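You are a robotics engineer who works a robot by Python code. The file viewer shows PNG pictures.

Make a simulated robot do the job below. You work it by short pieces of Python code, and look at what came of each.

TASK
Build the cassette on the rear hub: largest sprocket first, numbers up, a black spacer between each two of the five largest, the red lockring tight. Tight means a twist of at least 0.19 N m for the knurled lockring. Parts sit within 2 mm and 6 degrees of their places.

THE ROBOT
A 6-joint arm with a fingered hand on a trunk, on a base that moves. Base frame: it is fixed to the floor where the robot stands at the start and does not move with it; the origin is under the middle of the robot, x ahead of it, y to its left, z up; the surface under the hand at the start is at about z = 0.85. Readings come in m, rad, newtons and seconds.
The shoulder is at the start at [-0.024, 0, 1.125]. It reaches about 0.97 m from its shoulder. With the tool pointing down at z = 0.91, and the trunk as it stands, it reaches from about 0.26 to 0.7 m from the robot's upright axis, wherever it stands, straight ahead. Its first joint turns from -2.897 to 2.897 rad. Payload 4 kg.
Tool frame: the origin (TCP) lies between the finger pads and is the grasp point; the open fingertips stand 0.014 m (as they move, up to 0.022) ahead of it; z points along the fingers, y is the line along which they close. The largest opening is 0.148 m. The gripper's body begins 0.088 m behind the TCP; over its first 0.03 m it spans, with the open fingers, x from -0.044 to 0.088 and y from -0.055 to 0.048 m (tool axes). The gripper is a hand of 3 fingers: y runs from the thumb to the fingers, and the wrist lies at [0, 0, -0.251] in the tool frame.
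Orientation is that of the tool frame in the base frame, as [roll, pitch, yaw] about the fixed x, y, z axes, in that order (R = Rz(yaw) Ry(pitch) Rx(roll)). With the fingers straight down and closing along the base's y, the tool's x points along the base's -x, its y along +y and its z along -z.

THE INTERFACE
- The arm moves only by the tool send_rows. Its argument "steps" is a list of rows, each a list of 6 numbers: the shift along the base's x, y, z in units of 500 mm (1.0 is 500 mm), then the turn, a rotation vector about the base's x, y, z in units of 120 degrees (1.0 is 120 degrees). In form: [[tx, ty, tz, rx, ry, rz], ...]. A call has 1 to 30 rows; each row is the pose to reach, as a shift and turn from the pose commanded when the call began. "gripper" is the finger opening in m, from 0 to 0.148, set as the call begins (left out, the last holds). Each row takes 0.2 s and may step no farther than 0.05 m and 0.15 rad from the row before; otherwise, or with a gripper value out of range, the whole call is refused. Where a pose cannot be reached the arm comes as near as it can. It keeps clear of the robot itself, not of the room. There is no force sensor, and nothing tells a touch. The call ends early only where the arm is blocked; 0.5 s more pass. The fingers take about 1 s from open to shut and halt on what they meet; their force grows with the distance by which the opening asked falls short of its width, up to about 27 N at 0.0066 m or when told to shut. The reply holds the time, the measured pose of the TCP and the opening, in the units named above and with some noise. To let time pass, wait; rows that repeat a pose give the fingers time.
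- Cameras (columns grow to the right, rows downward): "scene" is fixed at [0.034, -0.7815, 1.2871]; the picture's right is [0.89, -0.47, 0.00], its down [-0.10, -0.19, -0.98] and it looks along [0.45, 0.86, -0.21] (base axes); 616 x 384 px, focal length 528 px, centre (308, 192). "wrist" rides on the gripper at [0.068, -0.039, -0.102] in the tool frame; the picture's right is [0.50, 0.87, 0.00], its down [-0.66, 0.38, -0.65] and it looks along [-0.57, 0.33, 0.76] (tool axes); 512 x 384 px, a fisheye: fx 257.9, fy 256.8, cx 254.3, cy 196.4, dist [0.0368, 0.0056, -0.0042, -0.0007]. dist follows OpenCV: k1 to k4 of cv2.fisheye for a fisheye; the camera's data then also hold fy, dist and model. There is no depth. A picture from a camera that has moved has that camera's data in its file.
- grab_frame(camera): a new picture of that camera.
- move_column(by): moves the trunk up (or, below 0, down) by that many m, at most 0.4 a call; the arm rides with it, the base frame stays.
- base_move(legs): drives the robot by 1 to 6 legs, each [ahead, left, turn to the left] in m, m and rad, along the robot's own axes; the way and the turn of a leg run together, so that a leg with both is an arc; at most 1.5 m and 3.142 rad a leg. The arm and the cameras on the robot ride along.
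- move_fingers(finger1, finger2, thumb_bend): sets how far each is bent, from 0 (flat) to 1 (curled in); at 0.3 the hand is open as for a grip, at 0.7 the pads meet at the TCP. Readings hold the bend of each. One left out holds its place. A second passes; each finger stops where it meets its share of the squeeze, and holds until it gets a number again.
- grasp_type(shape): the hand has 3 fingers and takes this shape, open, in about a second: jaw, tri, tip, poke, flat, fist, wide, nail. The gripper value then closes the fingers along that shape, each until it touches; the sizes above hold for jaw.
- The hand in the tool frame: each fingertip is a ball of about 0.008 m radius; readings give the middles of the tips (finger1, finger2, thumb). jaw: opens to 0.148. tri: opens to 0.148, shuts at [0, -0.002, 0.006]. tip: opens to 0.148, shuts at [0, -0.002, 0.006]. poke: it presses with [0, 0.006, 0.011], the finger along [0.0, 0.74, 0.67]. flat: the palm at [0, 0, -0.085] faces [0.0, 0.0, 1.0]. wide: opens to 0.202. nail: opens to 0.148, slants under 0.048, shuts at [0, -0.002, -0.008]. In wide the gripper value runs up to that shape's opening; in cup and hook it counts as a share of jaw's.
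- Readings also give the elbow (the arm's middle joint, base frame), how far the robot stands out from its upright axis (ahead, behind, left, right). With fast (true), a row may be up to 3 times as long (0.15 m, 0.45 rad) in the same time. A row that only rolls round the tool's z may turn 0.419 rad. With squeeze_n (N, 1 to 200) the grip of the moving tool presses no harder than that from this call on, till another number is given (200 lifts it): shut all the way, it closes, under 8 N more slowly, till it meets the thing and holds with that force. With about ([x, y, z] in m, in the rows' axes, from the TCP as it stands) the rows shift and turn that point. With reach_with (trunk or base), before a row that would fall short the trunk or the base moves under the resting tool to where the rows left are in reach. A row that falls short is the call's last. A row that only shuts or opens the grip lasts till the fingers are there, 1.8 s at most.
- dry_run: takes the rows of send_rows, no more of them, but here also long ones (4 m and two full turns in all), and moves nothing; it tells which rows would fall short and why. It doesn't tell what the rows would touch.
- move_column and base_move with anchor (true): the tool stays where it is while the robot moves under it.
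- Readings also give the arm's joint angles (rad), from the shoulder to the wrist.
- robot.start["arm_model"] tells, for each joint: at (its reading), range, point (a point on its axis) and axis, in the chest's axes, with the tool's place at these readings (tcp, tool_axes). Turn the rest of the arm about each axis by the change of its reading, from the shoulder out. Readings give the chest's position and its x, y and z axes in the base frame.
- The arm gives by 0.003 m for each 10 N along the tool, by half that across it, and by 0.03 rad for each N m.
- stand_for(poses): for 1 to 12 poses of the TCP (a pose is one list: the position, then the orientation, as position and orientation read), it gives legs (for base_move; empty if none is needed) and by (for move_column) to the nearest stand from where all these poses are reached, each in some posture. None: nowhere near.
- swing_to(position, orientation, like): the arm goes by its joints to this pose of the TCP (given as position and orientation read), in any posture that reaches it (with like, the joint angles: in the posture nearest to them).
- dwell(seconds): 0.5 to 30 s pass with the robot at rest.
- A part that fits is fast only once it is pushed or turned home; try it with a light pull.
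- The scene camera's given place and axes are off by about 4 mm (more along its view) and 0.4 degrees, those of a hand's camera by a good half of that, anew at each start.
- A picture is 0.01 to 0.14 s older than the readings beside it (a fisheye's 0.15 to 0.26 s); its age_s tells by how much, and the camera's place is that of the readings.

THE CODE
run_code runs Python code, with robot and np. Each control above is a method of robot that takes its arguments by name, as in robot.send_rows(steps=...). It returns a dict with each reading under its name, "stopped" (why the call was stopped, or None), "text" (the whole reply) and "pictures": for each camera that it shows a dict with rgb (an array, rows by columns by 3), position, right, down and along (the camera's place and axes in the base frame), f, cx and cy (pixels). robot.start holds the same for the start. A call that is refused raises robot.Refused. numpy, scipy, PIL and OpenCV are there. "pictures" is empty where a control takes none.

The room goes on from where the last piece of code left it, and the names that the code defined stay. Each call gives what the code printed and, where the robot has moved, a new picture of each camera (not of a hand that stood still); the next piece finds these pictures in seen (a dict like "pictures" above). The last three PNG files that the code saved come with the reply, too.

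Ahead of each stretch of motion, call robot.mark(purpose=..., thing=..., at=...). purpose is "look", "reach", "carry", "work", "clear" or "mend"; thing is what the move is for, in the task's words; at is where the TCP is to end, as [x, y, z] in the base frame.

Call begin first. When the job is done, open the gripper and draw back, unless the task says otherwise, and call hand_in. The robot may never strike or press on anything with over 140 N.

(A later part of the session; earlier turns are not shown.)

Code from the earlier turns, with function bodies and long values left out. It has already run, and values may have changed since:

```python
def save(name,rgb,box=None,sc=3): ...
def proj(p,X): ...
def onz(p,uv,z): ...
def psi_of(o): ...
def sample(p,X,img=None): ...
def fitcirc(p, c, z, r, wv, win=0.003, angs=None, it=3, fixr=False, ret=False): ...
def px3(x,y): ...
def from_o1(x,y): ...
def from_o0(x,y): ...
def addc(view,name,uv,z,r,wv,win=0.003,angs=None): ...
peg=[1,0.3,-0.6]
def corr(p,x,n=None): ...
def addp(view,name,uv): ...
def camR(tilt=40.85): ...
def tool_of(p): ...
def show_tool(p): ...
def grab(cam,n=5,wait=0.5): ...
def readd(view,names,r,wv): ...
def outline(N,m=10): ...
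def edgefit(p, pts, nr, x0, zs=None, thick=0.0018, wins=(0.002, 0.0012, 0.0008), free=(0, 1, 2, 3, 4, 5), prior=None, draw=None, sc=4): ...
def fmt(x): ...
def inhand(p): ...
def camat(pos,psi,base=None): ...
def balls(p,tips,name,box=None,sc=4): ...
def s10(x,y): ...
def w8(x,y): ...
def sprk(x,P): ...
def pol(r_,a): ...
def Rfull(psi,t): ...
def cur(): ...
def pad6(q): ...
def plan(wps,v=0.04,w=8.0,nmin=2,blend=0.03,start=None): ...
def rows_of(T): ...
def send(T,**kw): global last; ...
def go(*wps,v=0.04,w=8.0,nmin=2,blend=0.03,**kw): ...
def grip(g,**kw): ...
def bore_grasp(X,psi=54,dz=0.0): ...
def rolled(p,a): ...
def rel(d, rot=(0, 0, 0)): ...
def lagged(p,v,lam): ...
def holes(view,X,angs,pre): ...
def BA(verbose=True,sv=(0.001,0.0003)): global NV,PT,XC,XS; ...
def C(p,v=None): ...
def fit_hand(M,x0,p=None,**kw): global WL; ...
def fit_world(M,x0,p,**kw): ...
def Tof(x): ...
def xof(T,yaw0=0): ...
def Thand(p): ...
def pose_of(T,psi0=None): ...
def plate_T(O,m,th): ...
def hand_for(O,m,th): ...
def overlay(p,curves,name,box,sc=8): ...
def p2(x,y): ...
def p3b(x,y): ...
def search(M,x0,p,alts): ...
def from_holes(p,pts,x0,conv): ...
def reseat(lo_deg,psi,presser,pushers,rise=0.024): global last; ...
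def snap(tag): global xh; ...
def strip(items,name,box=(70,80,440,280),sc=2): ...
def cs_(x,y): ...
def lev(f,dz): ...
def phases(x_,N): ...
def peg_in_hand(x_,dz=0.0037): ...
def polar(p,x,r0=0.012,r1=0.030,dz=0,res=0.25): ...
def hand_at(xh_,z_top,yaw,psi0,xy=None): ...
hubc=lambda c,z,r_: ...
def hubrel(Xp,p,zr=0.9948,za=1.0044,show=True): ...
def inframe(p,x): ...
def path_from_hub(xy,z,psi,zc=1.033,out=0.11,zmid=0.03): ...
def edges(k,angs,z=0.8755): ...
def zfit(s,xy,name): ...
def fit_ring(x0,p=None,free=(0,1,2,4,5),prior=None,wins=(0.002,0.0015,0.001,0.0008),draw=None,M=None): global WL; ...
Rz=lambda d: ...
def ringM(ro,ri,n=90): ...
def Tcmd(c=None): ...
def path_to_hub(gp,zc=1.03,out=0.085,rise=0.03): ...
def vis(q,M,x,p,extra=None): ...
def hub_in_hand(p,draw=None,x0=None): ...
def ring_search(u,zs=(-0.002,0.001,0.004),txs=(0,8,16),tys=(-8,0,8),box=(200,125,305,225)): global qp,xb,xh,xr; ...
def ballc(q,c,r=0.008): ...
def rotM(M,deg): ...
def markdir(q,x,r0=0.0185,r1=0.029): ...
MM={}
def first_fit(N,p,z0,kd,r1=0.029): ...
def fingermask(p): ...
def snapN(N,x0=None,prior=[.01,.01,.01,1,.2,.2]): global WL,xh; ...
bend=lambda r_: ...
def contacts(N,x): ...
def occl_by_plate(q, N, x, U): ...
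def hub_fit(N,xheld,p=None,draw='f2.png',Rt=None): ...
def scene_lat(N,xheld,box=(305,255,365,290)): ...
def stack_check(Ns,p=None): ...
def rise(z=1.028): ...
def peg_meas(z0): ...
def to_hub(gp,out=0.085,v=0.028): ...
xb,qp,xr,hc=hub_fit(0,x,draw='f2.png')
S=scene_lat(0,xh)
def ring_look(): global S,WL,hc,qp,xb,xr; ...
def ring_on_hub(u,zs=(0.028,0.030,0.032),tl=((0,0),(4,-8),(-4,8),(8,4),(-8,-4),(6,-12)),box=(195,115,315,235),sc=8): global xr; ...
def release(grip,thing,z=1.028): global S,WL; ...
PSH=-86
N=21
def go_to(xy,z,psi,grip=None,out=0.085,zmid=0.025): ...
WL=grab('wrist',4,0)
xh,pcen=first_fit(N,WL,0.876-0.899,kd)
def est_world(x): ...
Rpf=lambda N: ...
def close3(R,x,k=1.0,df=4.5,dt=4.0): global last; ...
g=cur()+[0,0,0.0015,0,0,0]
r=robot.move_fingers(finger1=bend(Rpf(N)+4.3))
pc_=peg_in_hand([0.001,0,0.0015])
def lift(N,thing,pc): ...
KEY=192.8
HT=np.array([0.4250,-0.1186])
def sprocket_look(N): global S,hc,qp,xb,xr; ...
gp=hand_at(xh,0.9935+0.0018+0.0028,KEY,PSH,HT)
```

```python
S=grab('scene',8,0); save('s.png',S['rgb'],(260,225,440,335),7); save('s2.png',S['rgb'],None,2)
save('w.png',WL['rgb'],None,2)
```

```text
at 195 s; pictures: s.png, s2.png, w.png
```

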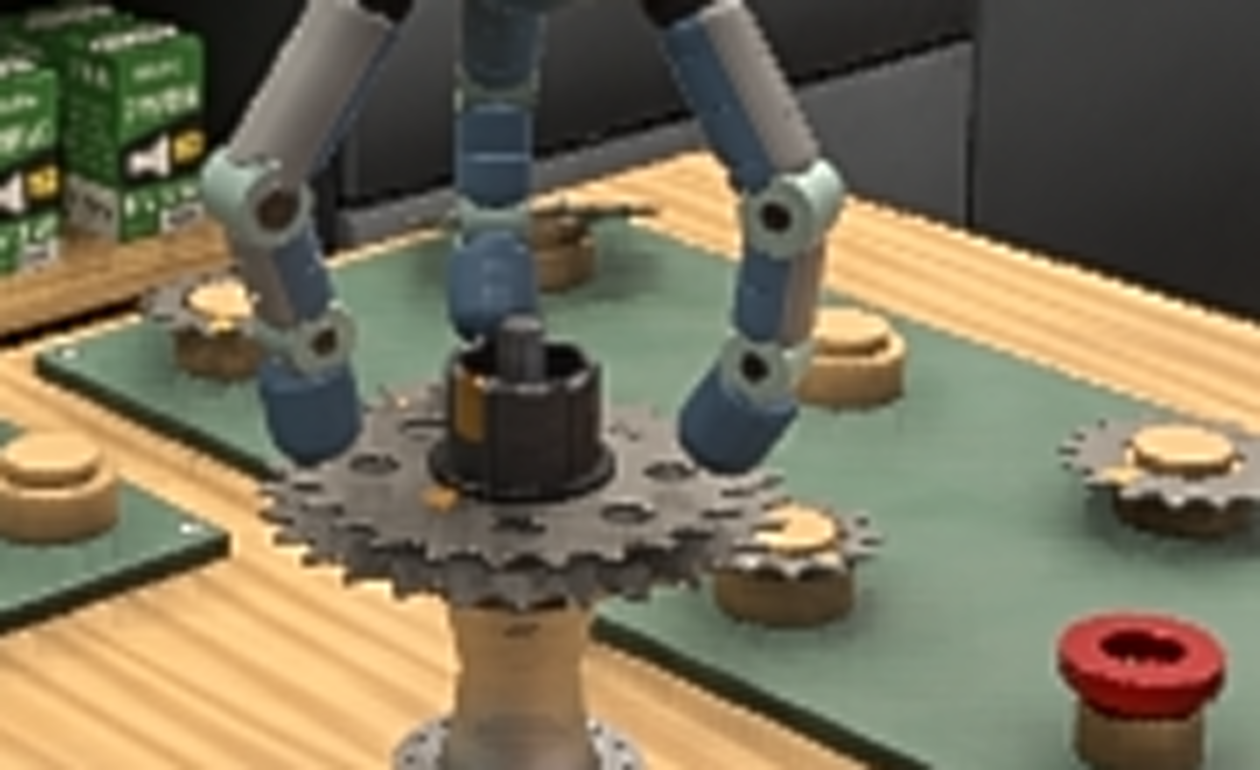

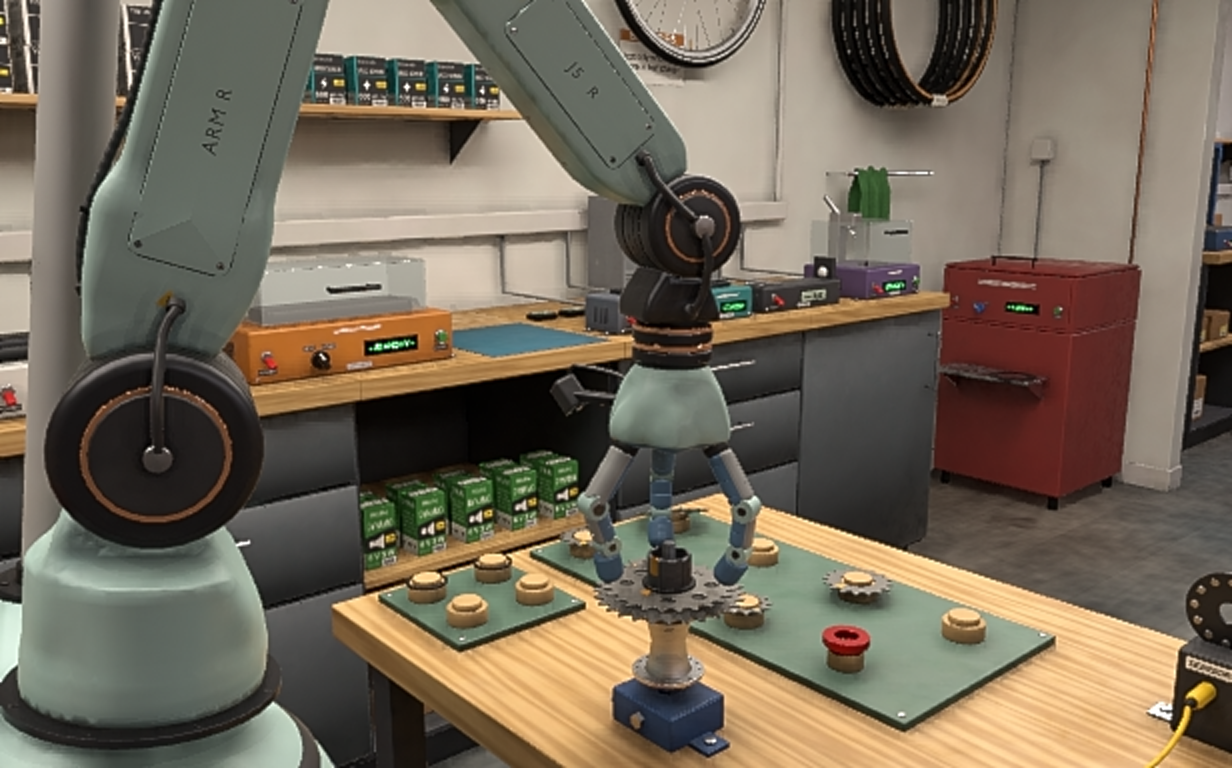

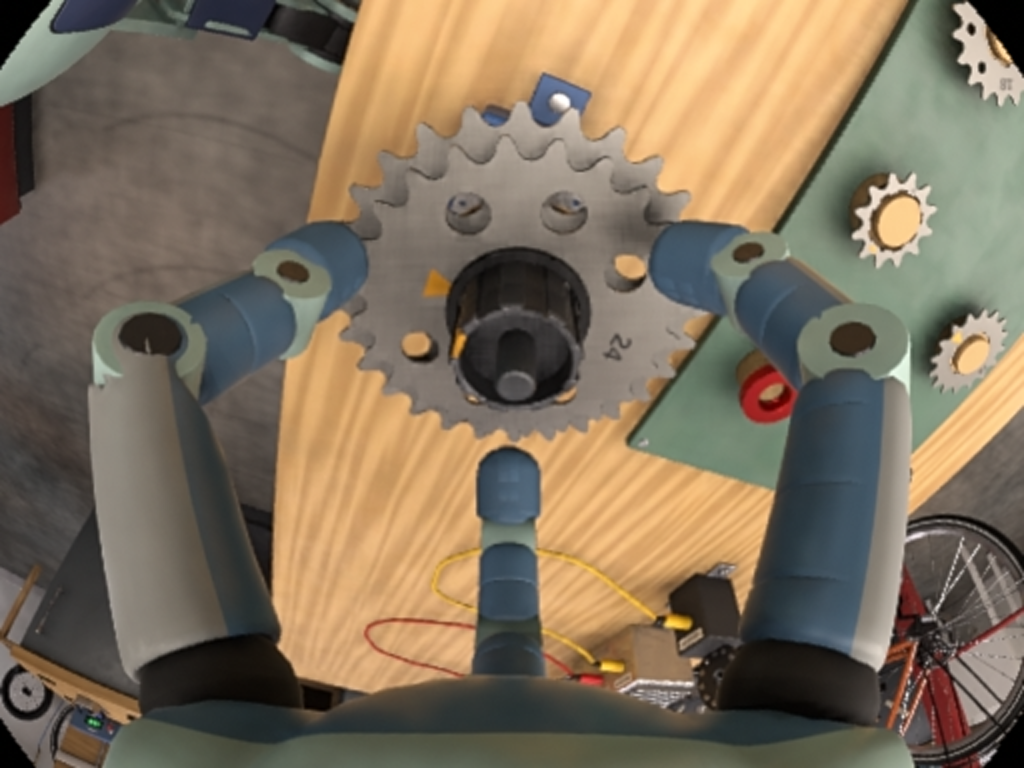

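```python
robot.mark(purpose='mend',thing='21T sprocket',at=[0.6535,0.2557,0.88])
wp=path_from_hub((0.6535,0.2557),0.908,-188,zc=1.028)
T=plan(wp,v=0.04,blend=0.02); print(T[:4,:4].round(3))
send(list(T)+[T[-1],T[-1]],gripper=0.110,squeeze_n=200)
WL=grab('wrist',4,0); save('w.png',WL['rgb'],None,2)
q=inhand(WL); pg=peg_meas(-0.029)
```

```text
[[   0.424   -0.118    1.006  -85.993]
 [   0.434   -0.106    1.028  -89.398]
 [   0.451   -0.077    1.027  -97.302]
 [   0.469   -0.048    1.027 -105.206]]
t 198.6 n 18 cmd [   0.6535    0.2557    0.908  -188.        0.        0.    ] | pos [0.6548, 0.2561, 0.9097] psi 171.98 w 0.108 q7 2.283
  tip r [61.7 62.9 62.1] z [6.5 6.7 6.2] [0.4, 0.41, 0.41]
  peg in hand [ 5.3  -0.14] z -50.58 15.28 0.18
at 199 s; pictures: scene, wrist, w.png
```

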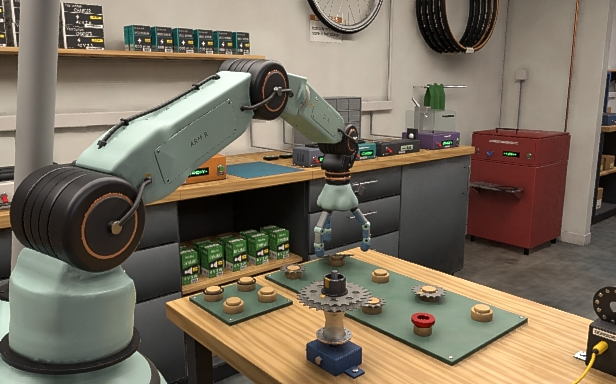

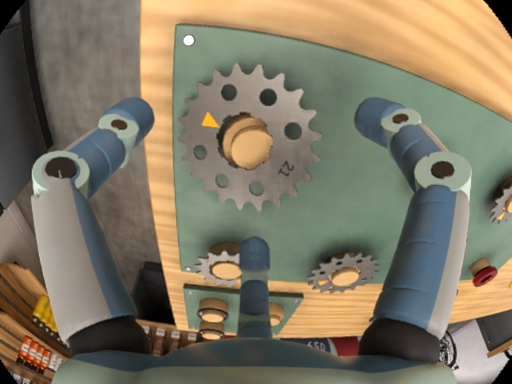

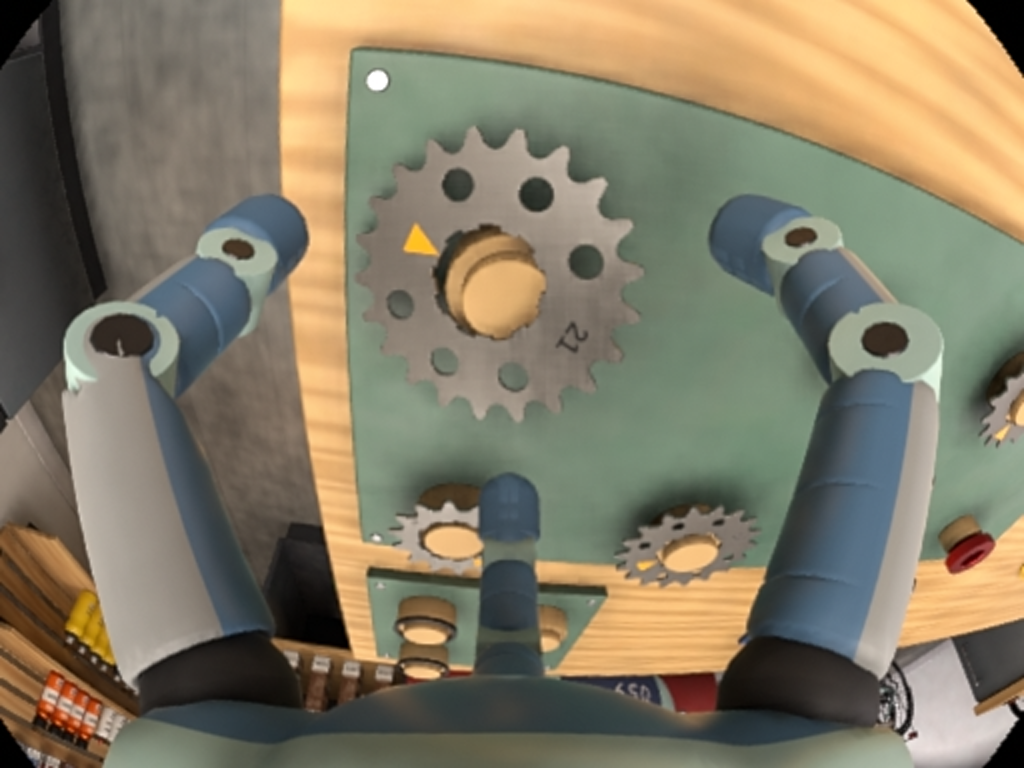

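```python
q=inhand(WL); best=[]
for yaw in range(262,280,4):
  for tx,ty in((18,-5),(22,-8),(15,0)):
    x0=np.array([0,0,-0.030,np.radians(yaw),np.radians(tx),np.radians(ty)]); x0[:3]=onz(q,np.array([245.5,141.]),-0.030)
    x,e,n=edgefit(q,*MM[21],x0,wins=(0.004,0.003,0.002,0.0012,0.0008)); best.append((e,n,x))
best.sort(key=lambda b:b[0])
for b in best[:3]: print(round(b[0],2),b[1],fmt(b[2]))
xh=best[0][2]; print('mark',markdir(q,xh))
edgefit(q,*MM[21],xh,wins=(0.0008,),draw='f.png',sc=6)
for z in(-0.0315,-0.030,-0.0285):
    c,r_,e=fitcirc(q,[-0.001,0],z,0.014,peg,0.0015); print(z,(c*1e3).round(2),round(r_*1e3,2),round(e,2))
print(fmt(xof(Thand(WL))))
nz=Tof(xh)[:3,2]; lo=np.degrees(np.arctan2(nz[1],nz[0])); print('low dir (hand)',lo%360,'tilt',np.degrees(np.arccos(nz[2])))
for r_ in(0.0426,0.019,0.016,-0.016,-0.0426): print(r_,(sprk(xh,np.array(pol(r_,lo-np.degrees(xh[3])))-[0,0,0.0018])*1e3).round(1))
```

```text
0.15 229 xyz [-0.0008 -0.0076 -0.0304] yaw 272.59 tilt [21.36 -3.82]
0.16 231 xyz [-0.0007 -0.0078 -0.0303] yaw 272.47 tilt [22.24 -4.51]
0.17 231 xyz [-0.0007 -0.0078 -0.0303] yaw 272.46 tilt [22.16 -4.53]
mark 0.8912297270261123
-0.0315 [-0.04 -0.44] 11.78 0.2
-0.03 [0.9  0.65] 13.42 0.13
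-0.0285 [0.11 0.2 ] 13.26 0.14
xyz [0.6542 0.2578 0.9092] yaw 171.93 tilt [ 0.03 -0.08]
low dir (hand) 259.8540991191645 tilt 21.695381438640894
0.0426 [ -7.6 -45.9 -47.8]
0.019 [ -3.8 -24.3 -39.1]
0.016 [ -3.3 -21.5 -38. ]
-0.016 [  1.9   7.7 -26.2]
-0.0426 [  6.3  32.1 -16.4]
at 199 s; pictures: f.png
```

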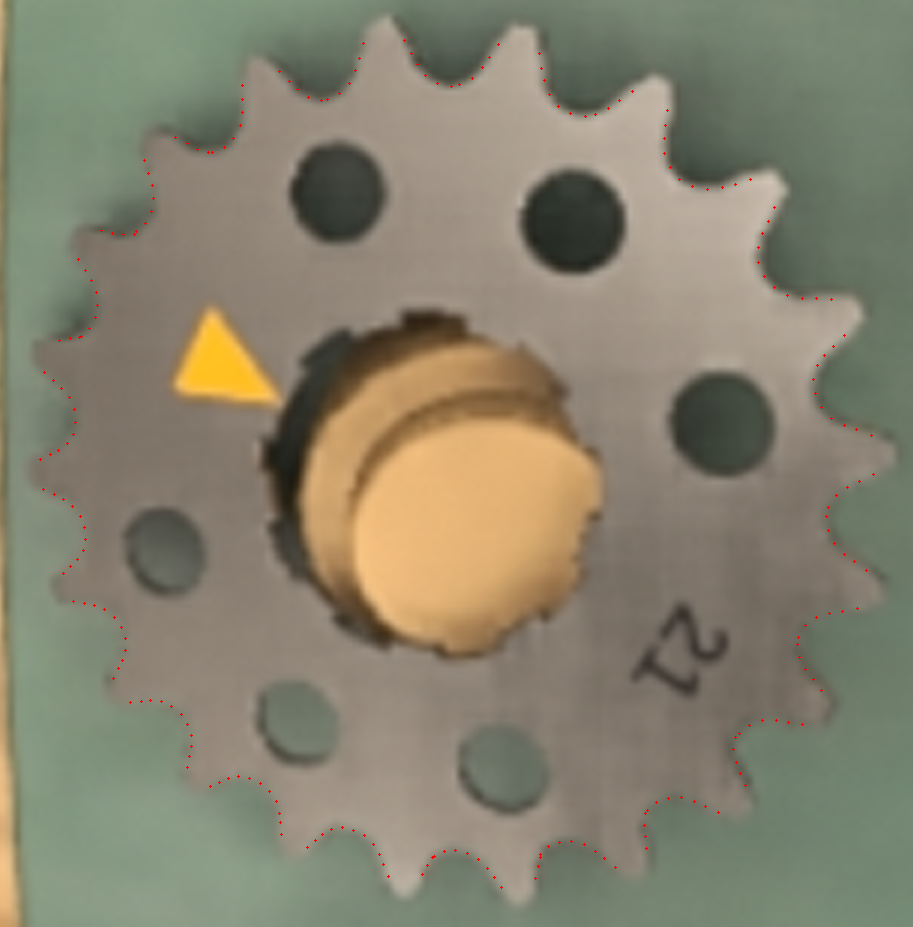

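```python
PEG=np.array([0.6536,0.2563,0.8802])
r=robot.move_fingers(finger1=bend(29.5),finger2=bend(29.5),thumb_bend=bend(69)); last=r; print(r['fingertips'])
R_=Rz(-188); tv=(R_@np.array([14.,0,0]))[:2]
GP=np.r_[PEG[:2]+(R_@np.array([-0.0008,0.0005,0]))[:2],0.8932,-188,tv]; print(GP)
robot.mark(purpose='mend',thing='21T sprocket',at=[float(v) for v in GP[:3]])
A=GP+[0,0,0.011,0,0,0]
send(list(plan([A],v=0.02,w=6))+[GP+[0,0,z,0,0,0] for z in (0.008,0.005,0.003,0.0015,0.0008,0.0008)])
snapN(21,xof(np.linalg.inv(Tcmd())@Tof(np.r_[PEG[:2]+(R_@np.array([-0.001,-0.008,0]))[:2],0.8815,np.radians(85),(R_@np.radians([5.,0,0]))[:2]]),np.radians(273)))
Xp=xof(Tcmd()@Tof(xh)); print(fmt(Xp)); save('w.png',WL['rgb'],None,2)
```

```text
[[0.027, 0.0149, 0.0056], [-0.0272, 0.0144, 0.0059], [-0.0003, -0.069, 0.0058]]
[   0.65432263    0.25569353    0.8932     -188.          -13.86375296
    1.94842341]
t 202.2 n 11 cmd [   0.6543    0.2557    0.894  -188.      -13.8638    1.9484] | pos [0.655, 0.2545, 0.8947] psi 171.92 w 0.0738 q7 2.372
  tip r [30.5 29.9 70.3] z [5.8 5.5 5.6] [0.58, 0.58, 0.39]
  in hand xyz [ 0.0003 -0.0126 -0.0095] yaw 274.90 tilt [-12.59   0.02] 0.16 185
xyz [0.6554 0.2655 0.8817] yaw 86.90 tilt [-1.4   0.18]
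at 202 s; pictures: scene, wrist, f.png, w.png
```

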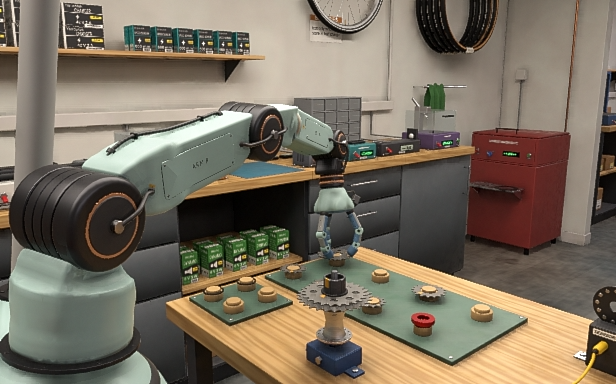

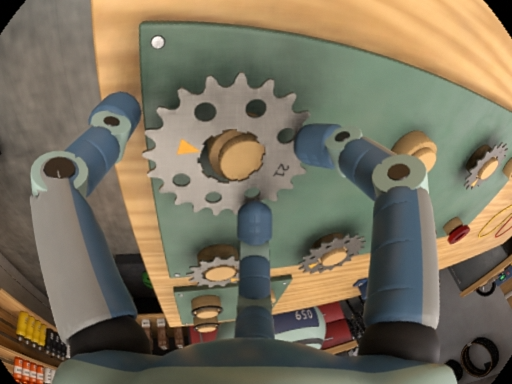

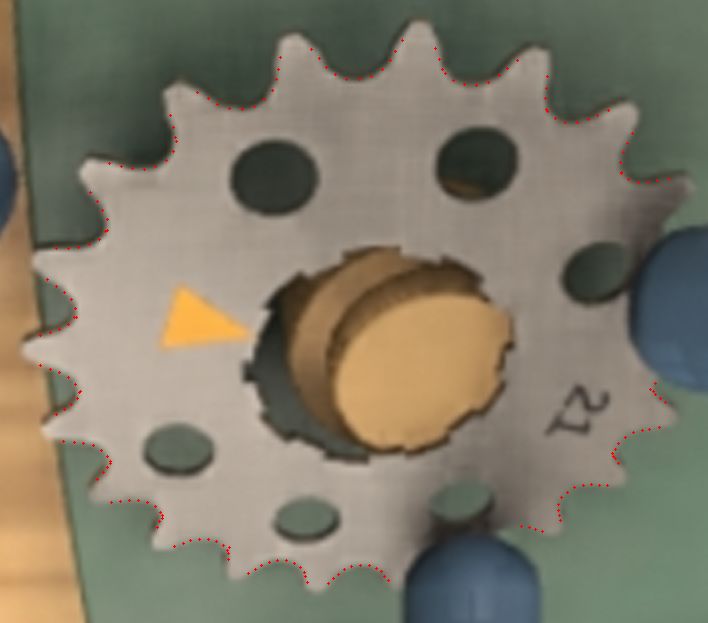

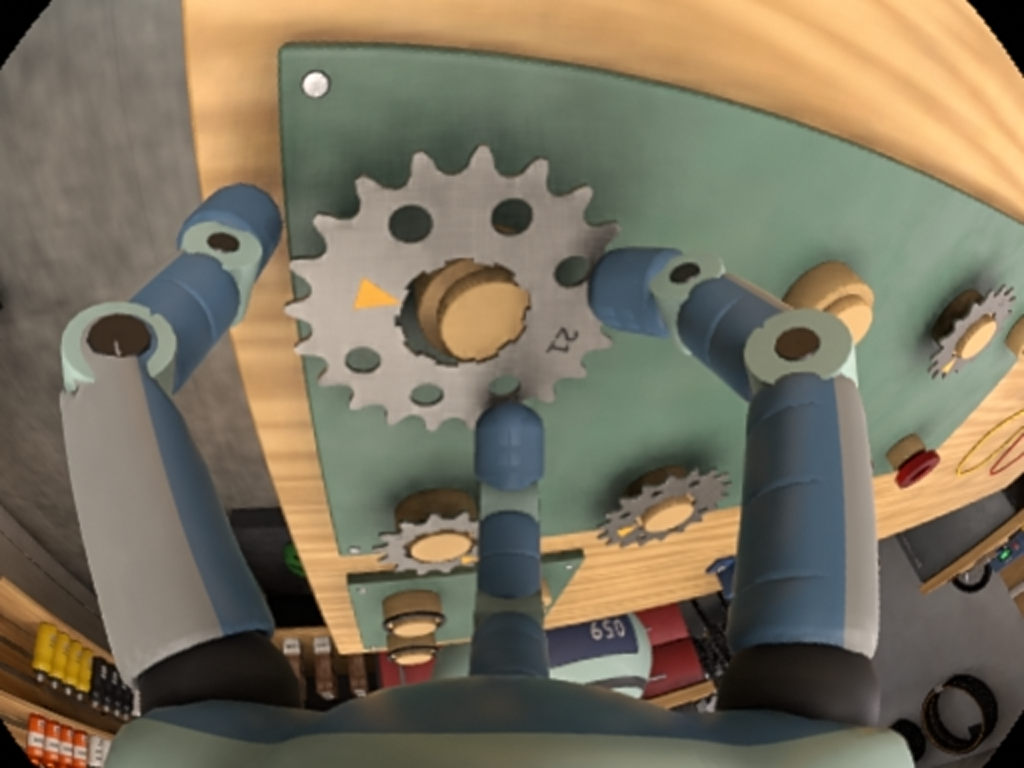

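```python
r=robot.move_fingers(thumb_bend=bend(53.0)); last=r; print(r['t'],r['fingertips'],r['bend'])
snapN(21,xof(np.linalg.inv(Tcmd())@Tof(np.r_[PEG[:2],0.8765,np.radians(87),0,0]),np.radians(275)))
Xp=xof(Tcmd()@Tof(xh)); print(fmt(Xp)); save('w.png',WL['rgb'],None,2)
```

```text
203.1 [[0.0262, 0.0157, 0.0058], [-0.026, 0.0148, 0.0055], [-0.0004, -0.0535, 0.006]] [0.58, 0.58, 0.45]
  in hand xyz [ 0.0006 -0.0036 -0.0171] yaw 274.96 tilt [-14.58   0.41] 0.18 179
xyz [0.6537 0.2552 0.8765] yaw 87.01 tilt [ 0.52 -0.48]
at 203 s; pictures: scene, wrist, f.png, w.png
```

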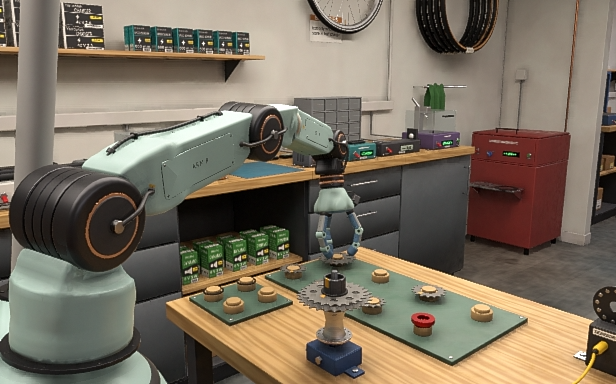

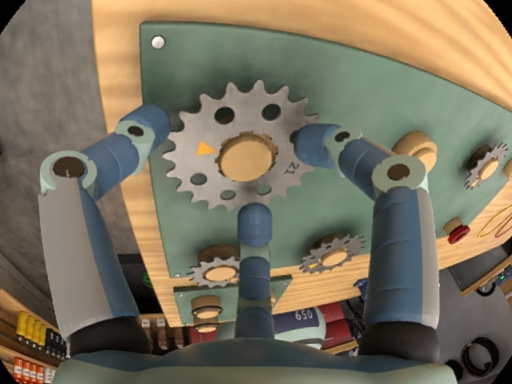

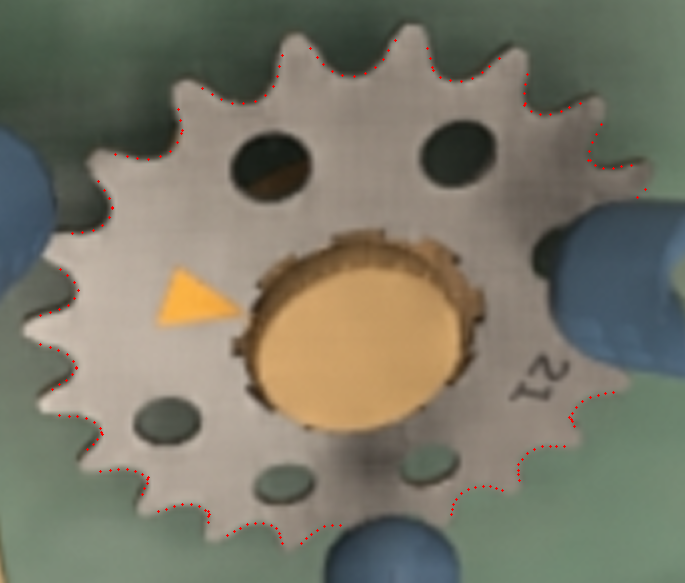

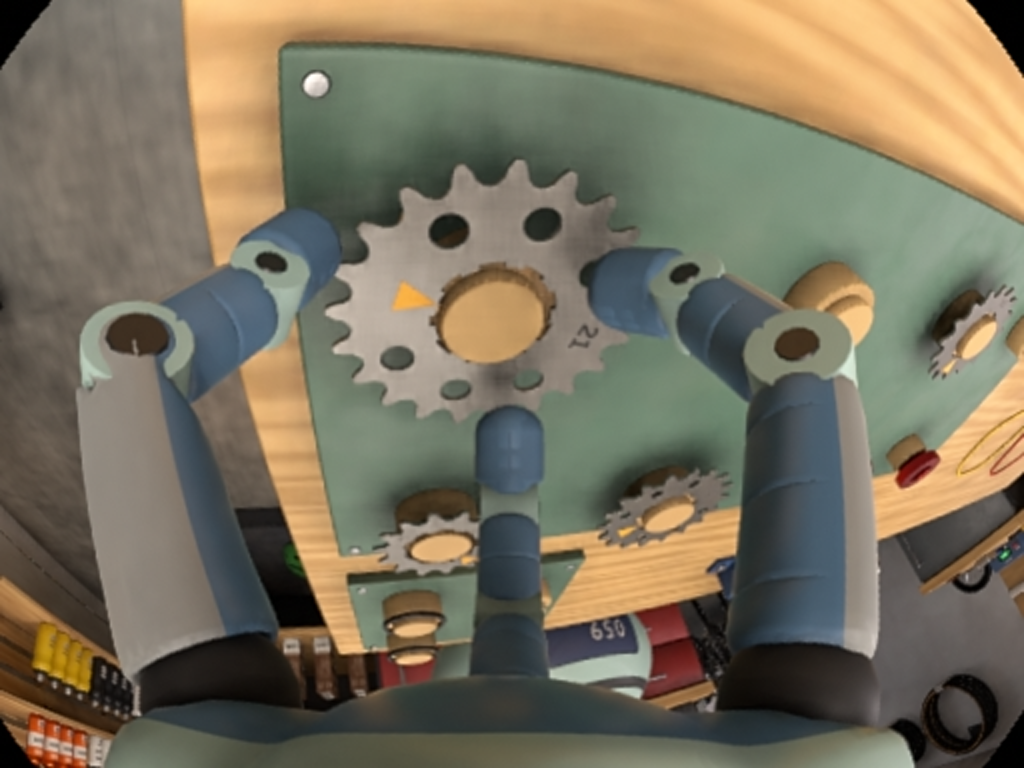

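```python
def gap_yaw(N,near=279):
    # mark direction in the hand at which the thumb faces a gap
    g0=np.degrees(np.arctan2(MM[N][0][3][1],MM[N][0][3][0])); pit=360/N
    y=270-g0; return y+pit*round((near-y)/pit)
my=gap_yaw(21); print(my)
g=np.r_[0.6537,0.2557,0.8795,87.0-my,0,0]; c=cur()
robot.mark(purpose='reach',thing='21T sprocket',at=[float(v) for v in g[:3]])
T=[c,c+(g-c)*[0.2,0.2,0.0,0.2,0.2,0.2],c+(g-c)*[0.55,0.55,0.25,0.55,0.55,0.55],c+(g-c)*[0.9,0.9,0.6,0.9,0.9,0.9],g+[0,0,0.0015,0,0,0],g,g]
send(T,gripper=0.102,squeeze_n=4)
snapN(21,[0,0,-0.003,np.radians(my),0,0]); x_pre=xh.copy(); contacts(21,xh)
```

```text
282.59003491175275
t 205.1 n 7 cmd [   0.6537    0.2557    0.8795 -195.59      0.        0.    ] | pos [0.6554, 0.2549, 0.8812] psi 164.47 w 0.1001 q7 2.412
  tip r [57.7 59.2 59.3] z [6.4 6.2 6.4] [0.43, 0.43, 0.43]
  in hand xyz [ 0.0002  0.0015 -0.0045] yaw 282.47 tilt [-0.53  0.3 ] 0.18 230
  r-Rp [14.5 15.7 18.2] depth [ 0.1 -0.6  0.7] off gap [ 0.1  -0.07 -0.02]
at 205 s; pictures: scene, wrist, f.png
```

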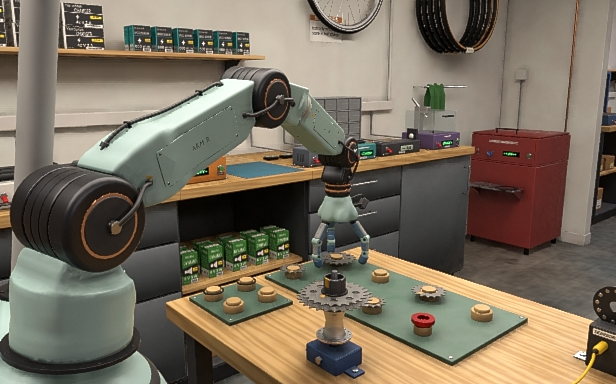

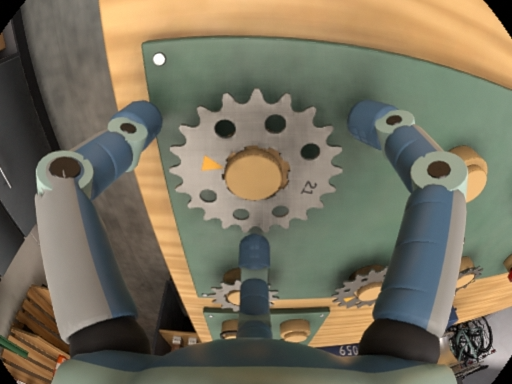

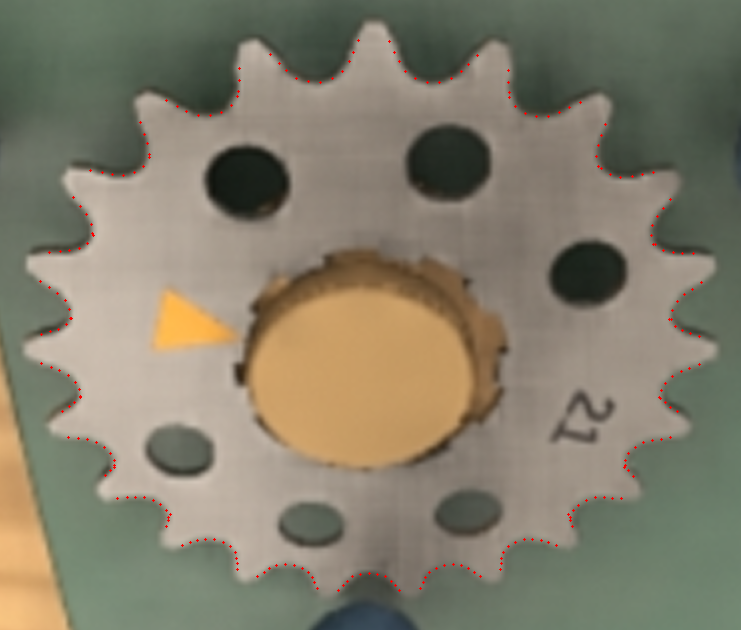

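```python
g=rel([0,0.0004,-0.0012]); send([g,g])
close3(Rpf(21),xh,0.3,df=5.8,dt=6.0)
snapN(21); contacts(21,xh); pc_=peg_in_hand([0,0,-0.003])
```

```text
t 205.6 n 2 cmd [   0.6536    0.2553    0.8783 -195.59      0.        0.    ] | pos [0.6543, 0.2556, 0.879] psi 164.47 w 0.1001 q7 2.414
  tip r [57.7 59.2 59.3] z [6.4 6.2 6.4] [0.43, 0.43, 0.43]
t 206.9 asked [48.6 48.7 48.1] tip r [49.6 51.9 49.1] [0.47, 0.46, 0.48]
  in hand xyz [-0.0001  0.0015 -0.003 ] yaw 282.41 tilt [-0.19  0.19] 0.19 222
  r-Rp [6.2 8.7 8. ] depth [1.8 1.3 1.6] off gap [ 0.12 -0.1   0.03]
  peg in hand [0.1 0.1] 13.82 0.09
at 207 s; pictures: scene, wrist, f.png
```

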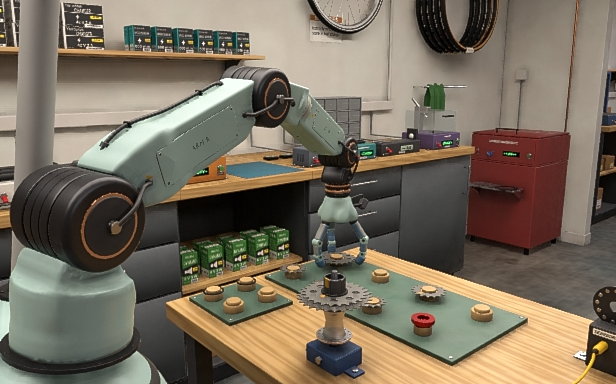

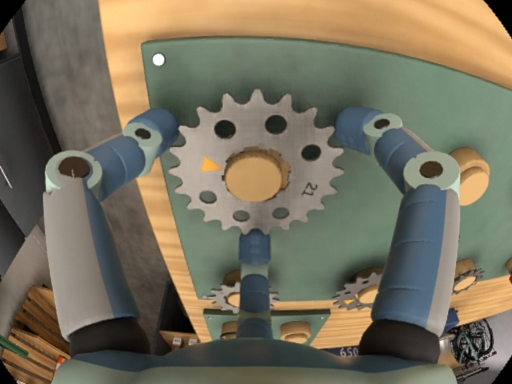

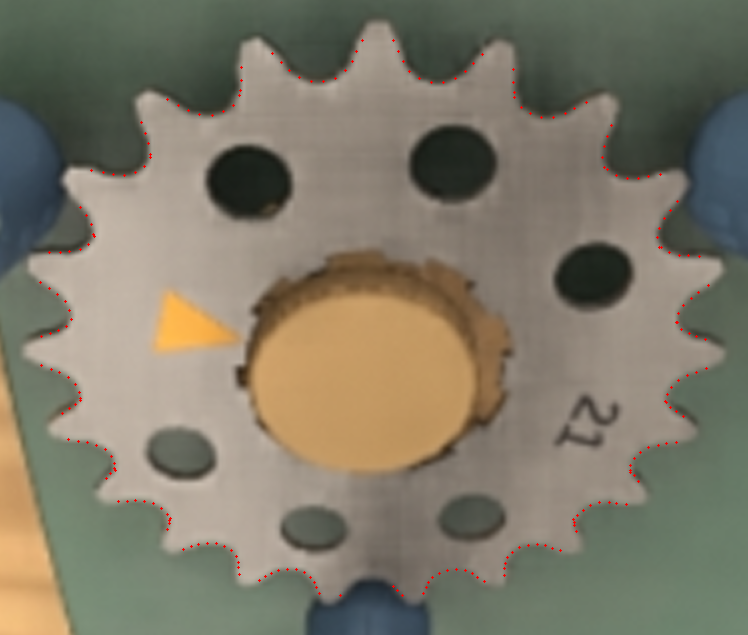

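```python
g=rel([0,-0.0007,0])
robot.mark(purpose='carry',thing='21T sprocket',at=[float(HT[0]),float(HT[1]),0.998])
send([cur()]+[g+[0,0,z,0,0,0] for z in (0.001,0.002,0.003,0.003,0.003)])
snapN(21); contacts(21,xh); pc_=peg_in_hand([0,0,-0.006])
```

```text
t 208.2 n 6 cmd [   0.6538    0.256     0.8813 -195.59      0.        0.    ] | pos [0.6546, 0.2549, 0.8811] psi 164.47 w 0.0715 q7 2.412
  tip r [49.6 51.9 49.1] z [6.6 6.4 6.3] [0.47, 0.47, 0.48]
  in hand xyz [-0.0001  0.0014 -0.0035] yaw 282.46 tilt [-0.02  0.33] 0.18 212
  r-Rp [6.2 8.7 7.9] depth [1.5 0.8 1. ] off gap [ 0.12 -0.09  0.03]
  peg in hand [2.  0.8] 14.06 0.09
at 208 s; pictures: scene, wrist, f.png
```

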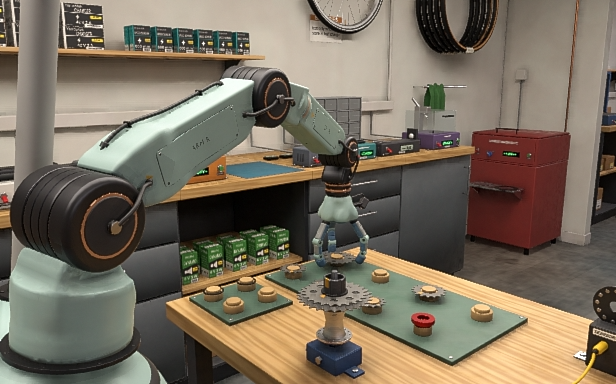

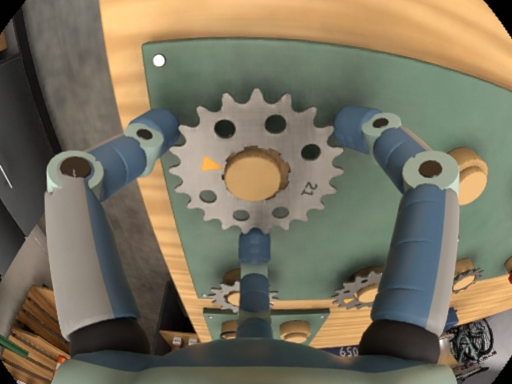

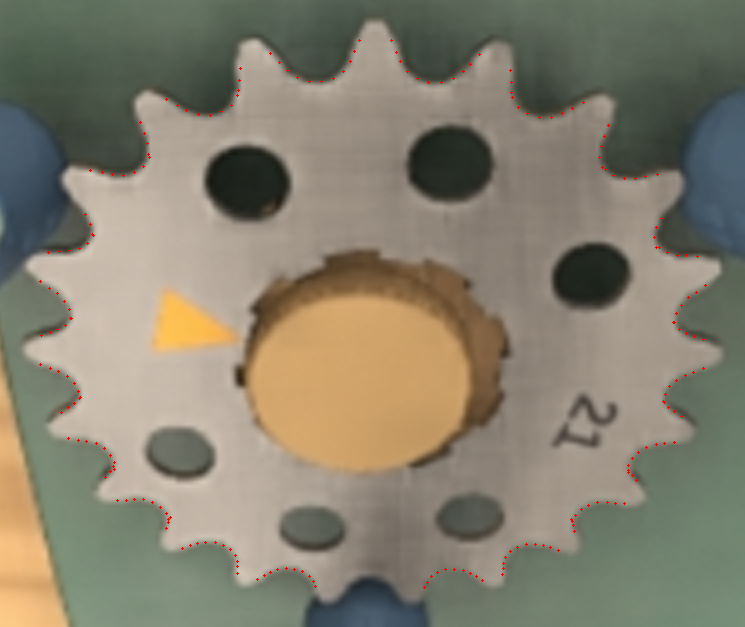

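```python
g=cur()
send([g+[0,0,z,0,0,0] for z in (0.0012,0.0025,0.0025,0.0025)])
snapN(21); contacts(21,xh); pg=peg_meas(-0.004)
```

```text
t 209.1 n 4 cmd [   0.6538    0.256     0.8838 -195.59      0.        0.    ] | pos [0.6549, 0.2558, 0.884] psi 164.47 w 0.0715 q7 2.412
  tip r [49.6 51.9 49.1] z [6.6 6.4 6.3] [0.47, 0.47, 0.48]
  in hand xyz [-0.0002  0.0014 -0.0036] yaw 282.43 tilt [-0.04  0.24] 0.17 215
  r-Rp [6.2 8.8 7.9] depth [1.4 0.8 1. ] off gap [ 0.12 -0.09  0.03]
  peg in hand [1.64 0.71] z -4.77 13.98 0.08
at 209 s; pictures: scene, wrist, f.png
```

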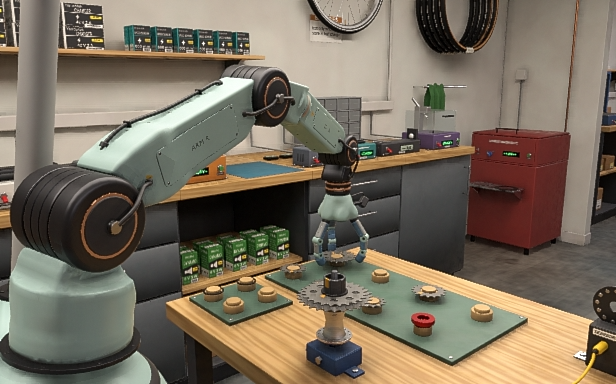

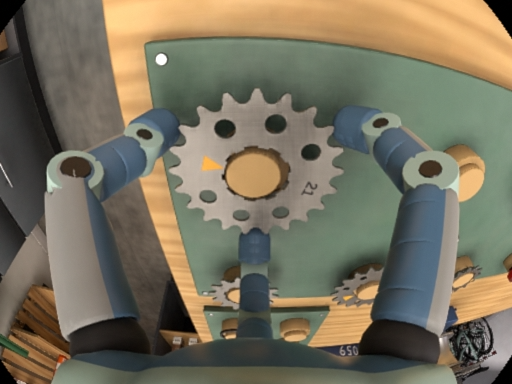

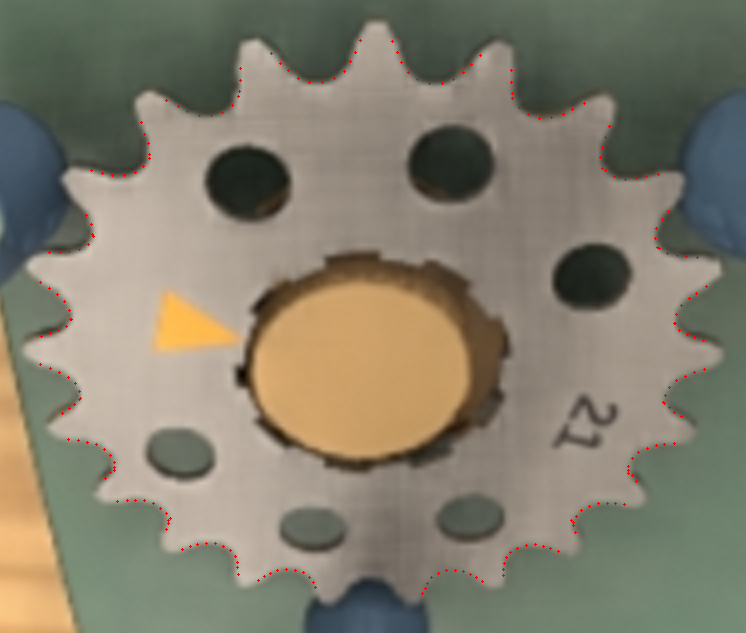

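```python
def plan2(wps,v=0.026,w=7.0,blend=0.016,ramp=3.5):
    P=np.array([cur()]+[pad6(q) for q in wps],float)
    sc=np.array([1,1,1,v/w,v/w,v/w]); Q=P*sc; pts=[Q[0]]
    for i in range(1,len(Q)-1):
        a,b,c=Q[i-1],Q[i],Q[i+1]; la,lc=np.linalg.norm(b-a),np.linalg.norm(c-b); ra,rc=min(blend,la*.45),min(blend,lc*.45)
        A=b+(a-b)/la*ra; C_=b+(c-b)/lc*rc
        for t in np.linspace(0,1,12): pts.append((1-t)**2*A+2*t*(1-t)*b+t*t*C_)
    pts.append(Q[-1]); pts=np.array(pts); d=np.diff(pts,axis=0)
    L=np.r_[0,np.cumsum(np.maximum(np.linalg.norm(d[:,:3],axis=1),np.linalg.norm(d[:,3:],axis=1))+1e-9)]
    for n in range(4,200):
        k=np.arange(n)+.5; sp_=np.minimum(1,np.minimum(k,n-k)/(ramp+1))
        if L[-1]/sp_.sum()<=v: break
    u=np.cumsum(sp_)/sp_.sum()*L[-1]
    return np.stack([np.interp(u,L,pts[:,j]) for j in range(6)],1)/sc
def to_hub(gp,out=0.085,v=0.027):
    wp=path_to_hub(gp,zc=1.03,out=out,rise=0.028)
    T=list(plan2(wp,v=v))+[gp,gp]; print(np.array(T)[[0,1,2,3,4,-8,-7,-6,-5,-4,-3],:4].round(4))
    return send(T)
gp=hand_at(xh,0.9935+0.0018+0.003,KEY,PSH,HT); print(gp)
robot.mark(purpose='carry',thing='21T sprocket',at=[float(v) for v in gp[:3]])
to_hub(gp,out=0.10)
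sprocket_look(21)
```

```text
[  0.42359391  -0.11875593   1.00186035 -89.62886975  -0.2435033
  -0.04463046]
[[   0.6538    0.256     0.8867 -195.59  ]
 [   0.6538    0.256     0.8953 -195.59  ]
 [   0.6524    0.2538    0.9093 -194.9046]
 [   0.6434    0.239     0.9187 -190.2324]
 [   0.6305    0.2181    0.9273 -183.6286]
 [   0.4492   -0.077     1.03    -96.7135]
 [   0.4357   -0.0991    1.03    -92.9602]
 [   0.4255   -0.1157    1.0269  -90.1448]
 [   0.4236   -0.1188    1.0134  -89.6289]
 [   0.4236   -0.1188    1.0047  -89.6289]
 [   0.4236   -0.1188    1.0019  -89.6289]]
t 214.4 n 26 cmd [  0.4236  -0.1188   1.0019 -89.6289  -0.2435  -0.0446] | pos [0.4244, -0.1193, 1.0008] psi -89.82 w 0.0714 q7 -0.11
  tip r [49.6 50.5 49.1] z [6.6 5.8 6.3] [0.47, 0.47, 0.48]
  in hand xyz [-0.0006  0.0015 -0.0033] yaw 282.30 tilt [-0.34  0.6 ] 0.31 205
  r-Rp [5.7 7.7 8. ] depth [1.8 0.1 1.5] off gap [ 0.12 -0.04  0.07]
  28T xyz [-0.0013  0.0017 -0.0368] yaw -75.68 tilt [-0.39  0.4 ] 0.28 101 | dz vs cmd 1.2 dxy [-1.32 -0.86]
  rim [ 0.05 -0.38] 0.1 axle [ 0.33 -0.43] 4.64 0.06
  part-hub [ 0.25 -0.06] top over rim 3.87 tilt [0.05 0.19] key off -0.42
at 214 s; pictures: scene, wrist, f.png, s.png, w.png
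```

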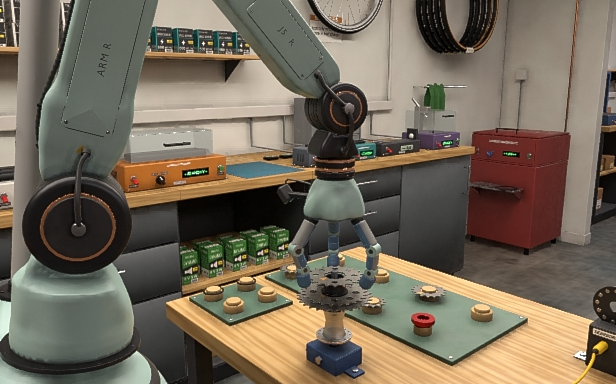

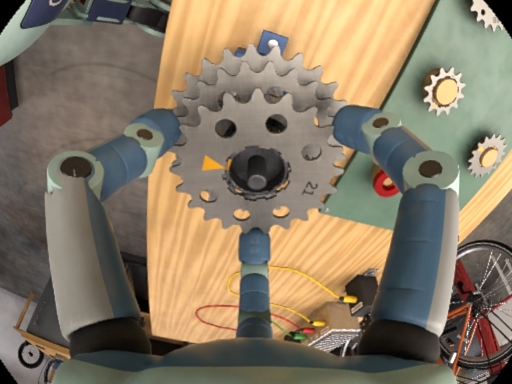

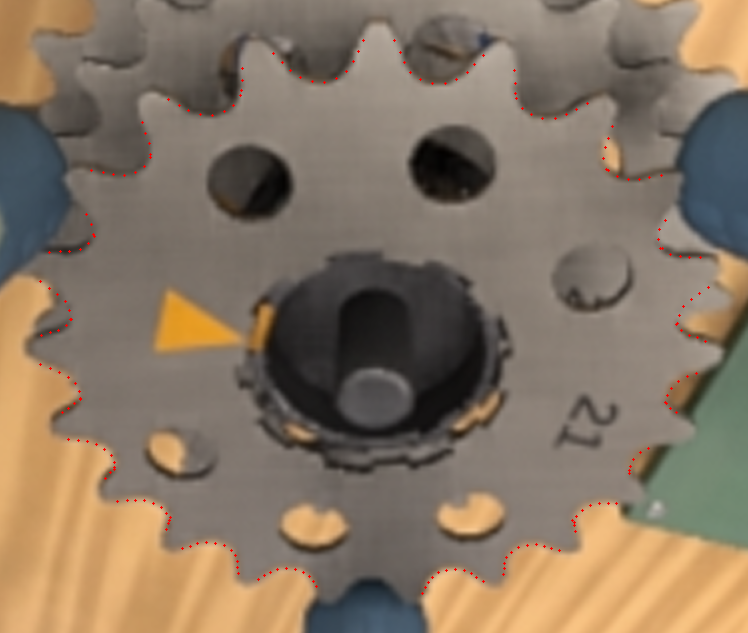

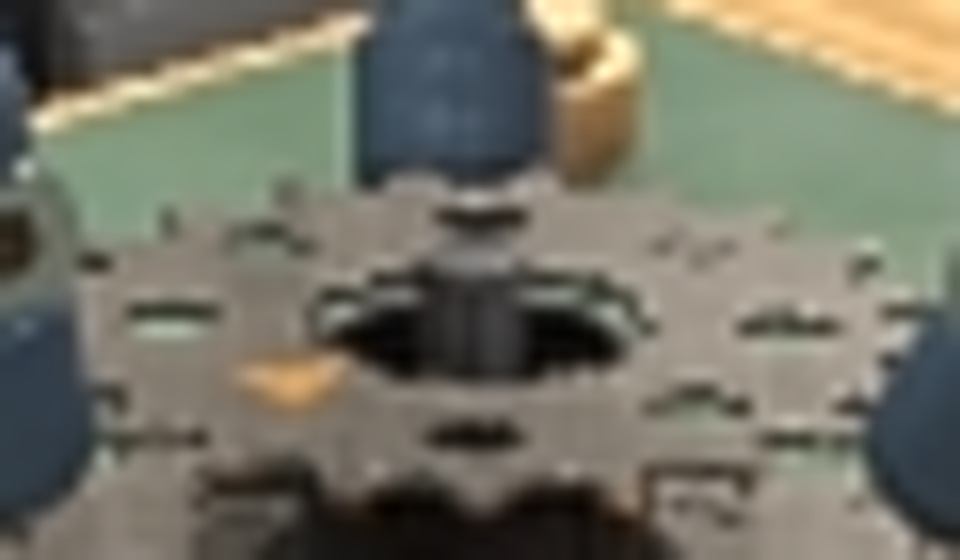

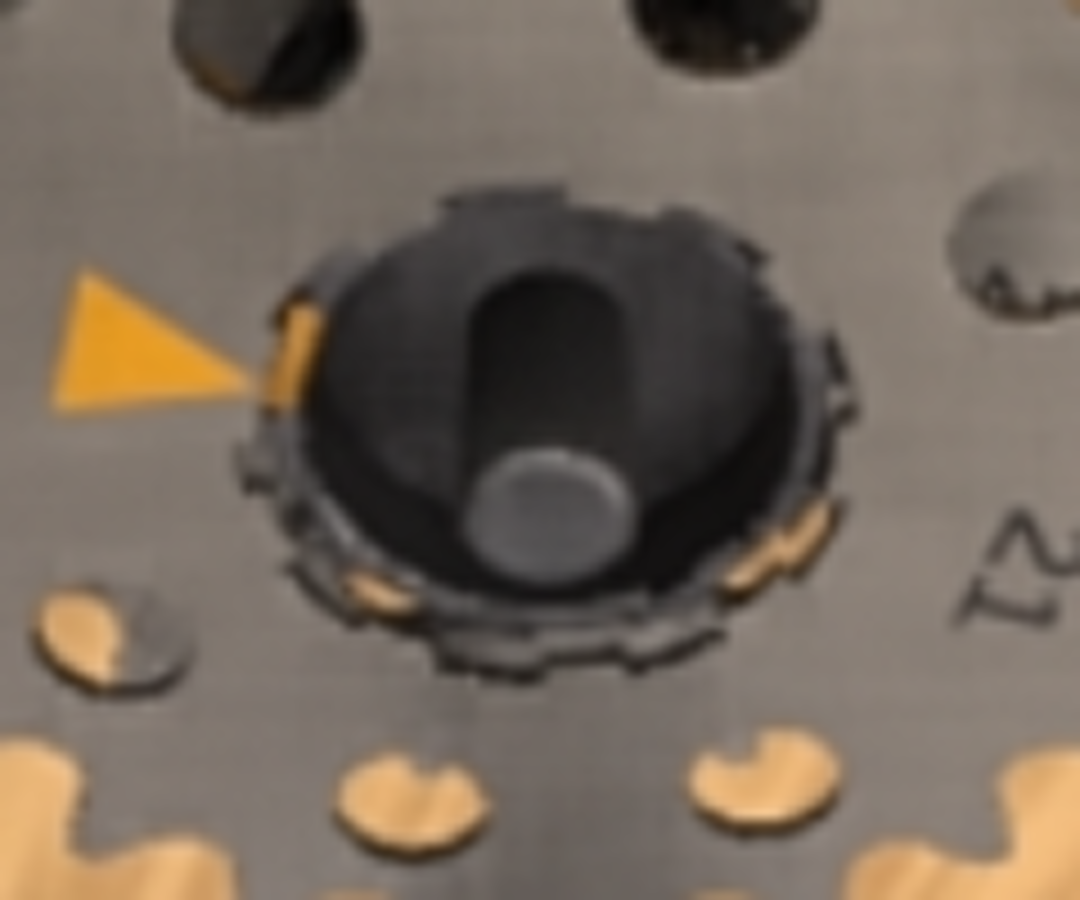

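```python
g=rel([-0.0004,-0.0002,-0.0013],(0,0,0.3)); send([g,g,g]); sprocket_look(21)
```

```text
t 215.1 n 3 cmd [  0.4234  -0.1184   1.0006 -89.3289  -0.2435  -0.0446] | pos [0.4241, -0.1203, 1.0004] psi -89.3 w 0.0714 q7 -0.119
  tip r [49.6 50.5 49.1] z [6.6 5.8 6.3] [0.47, 0.47, 0.48]
  in hand xyz [-0.0007  0.0015 -0.0029] yaw 282.30 tilt [-0.43  0.92] 0.3 206
  r-Rp [5.6 7.9 7.9] depth [2.4 0.2 1.9] off gap [ 0.11 -0.04  0.08]
  28T xyz [-0.0015  0.0018 -0.0357] yaw -76.27 tilt [-0.42  0.4 ] 0.27 105 | dz vs cmd 0.98 dxy [-2. -1.]
  rim [ 0.23 -0.26] 0.15 axle [ 0.33 -0.31] 4.61 0.09
  part-hub [ 0.31 -0.29] top over rim 3.14 tilt [-0.01  0.52] key off 0.18
at 215 s; pictures: scene, wrist, f.png, s.png, w.png
```

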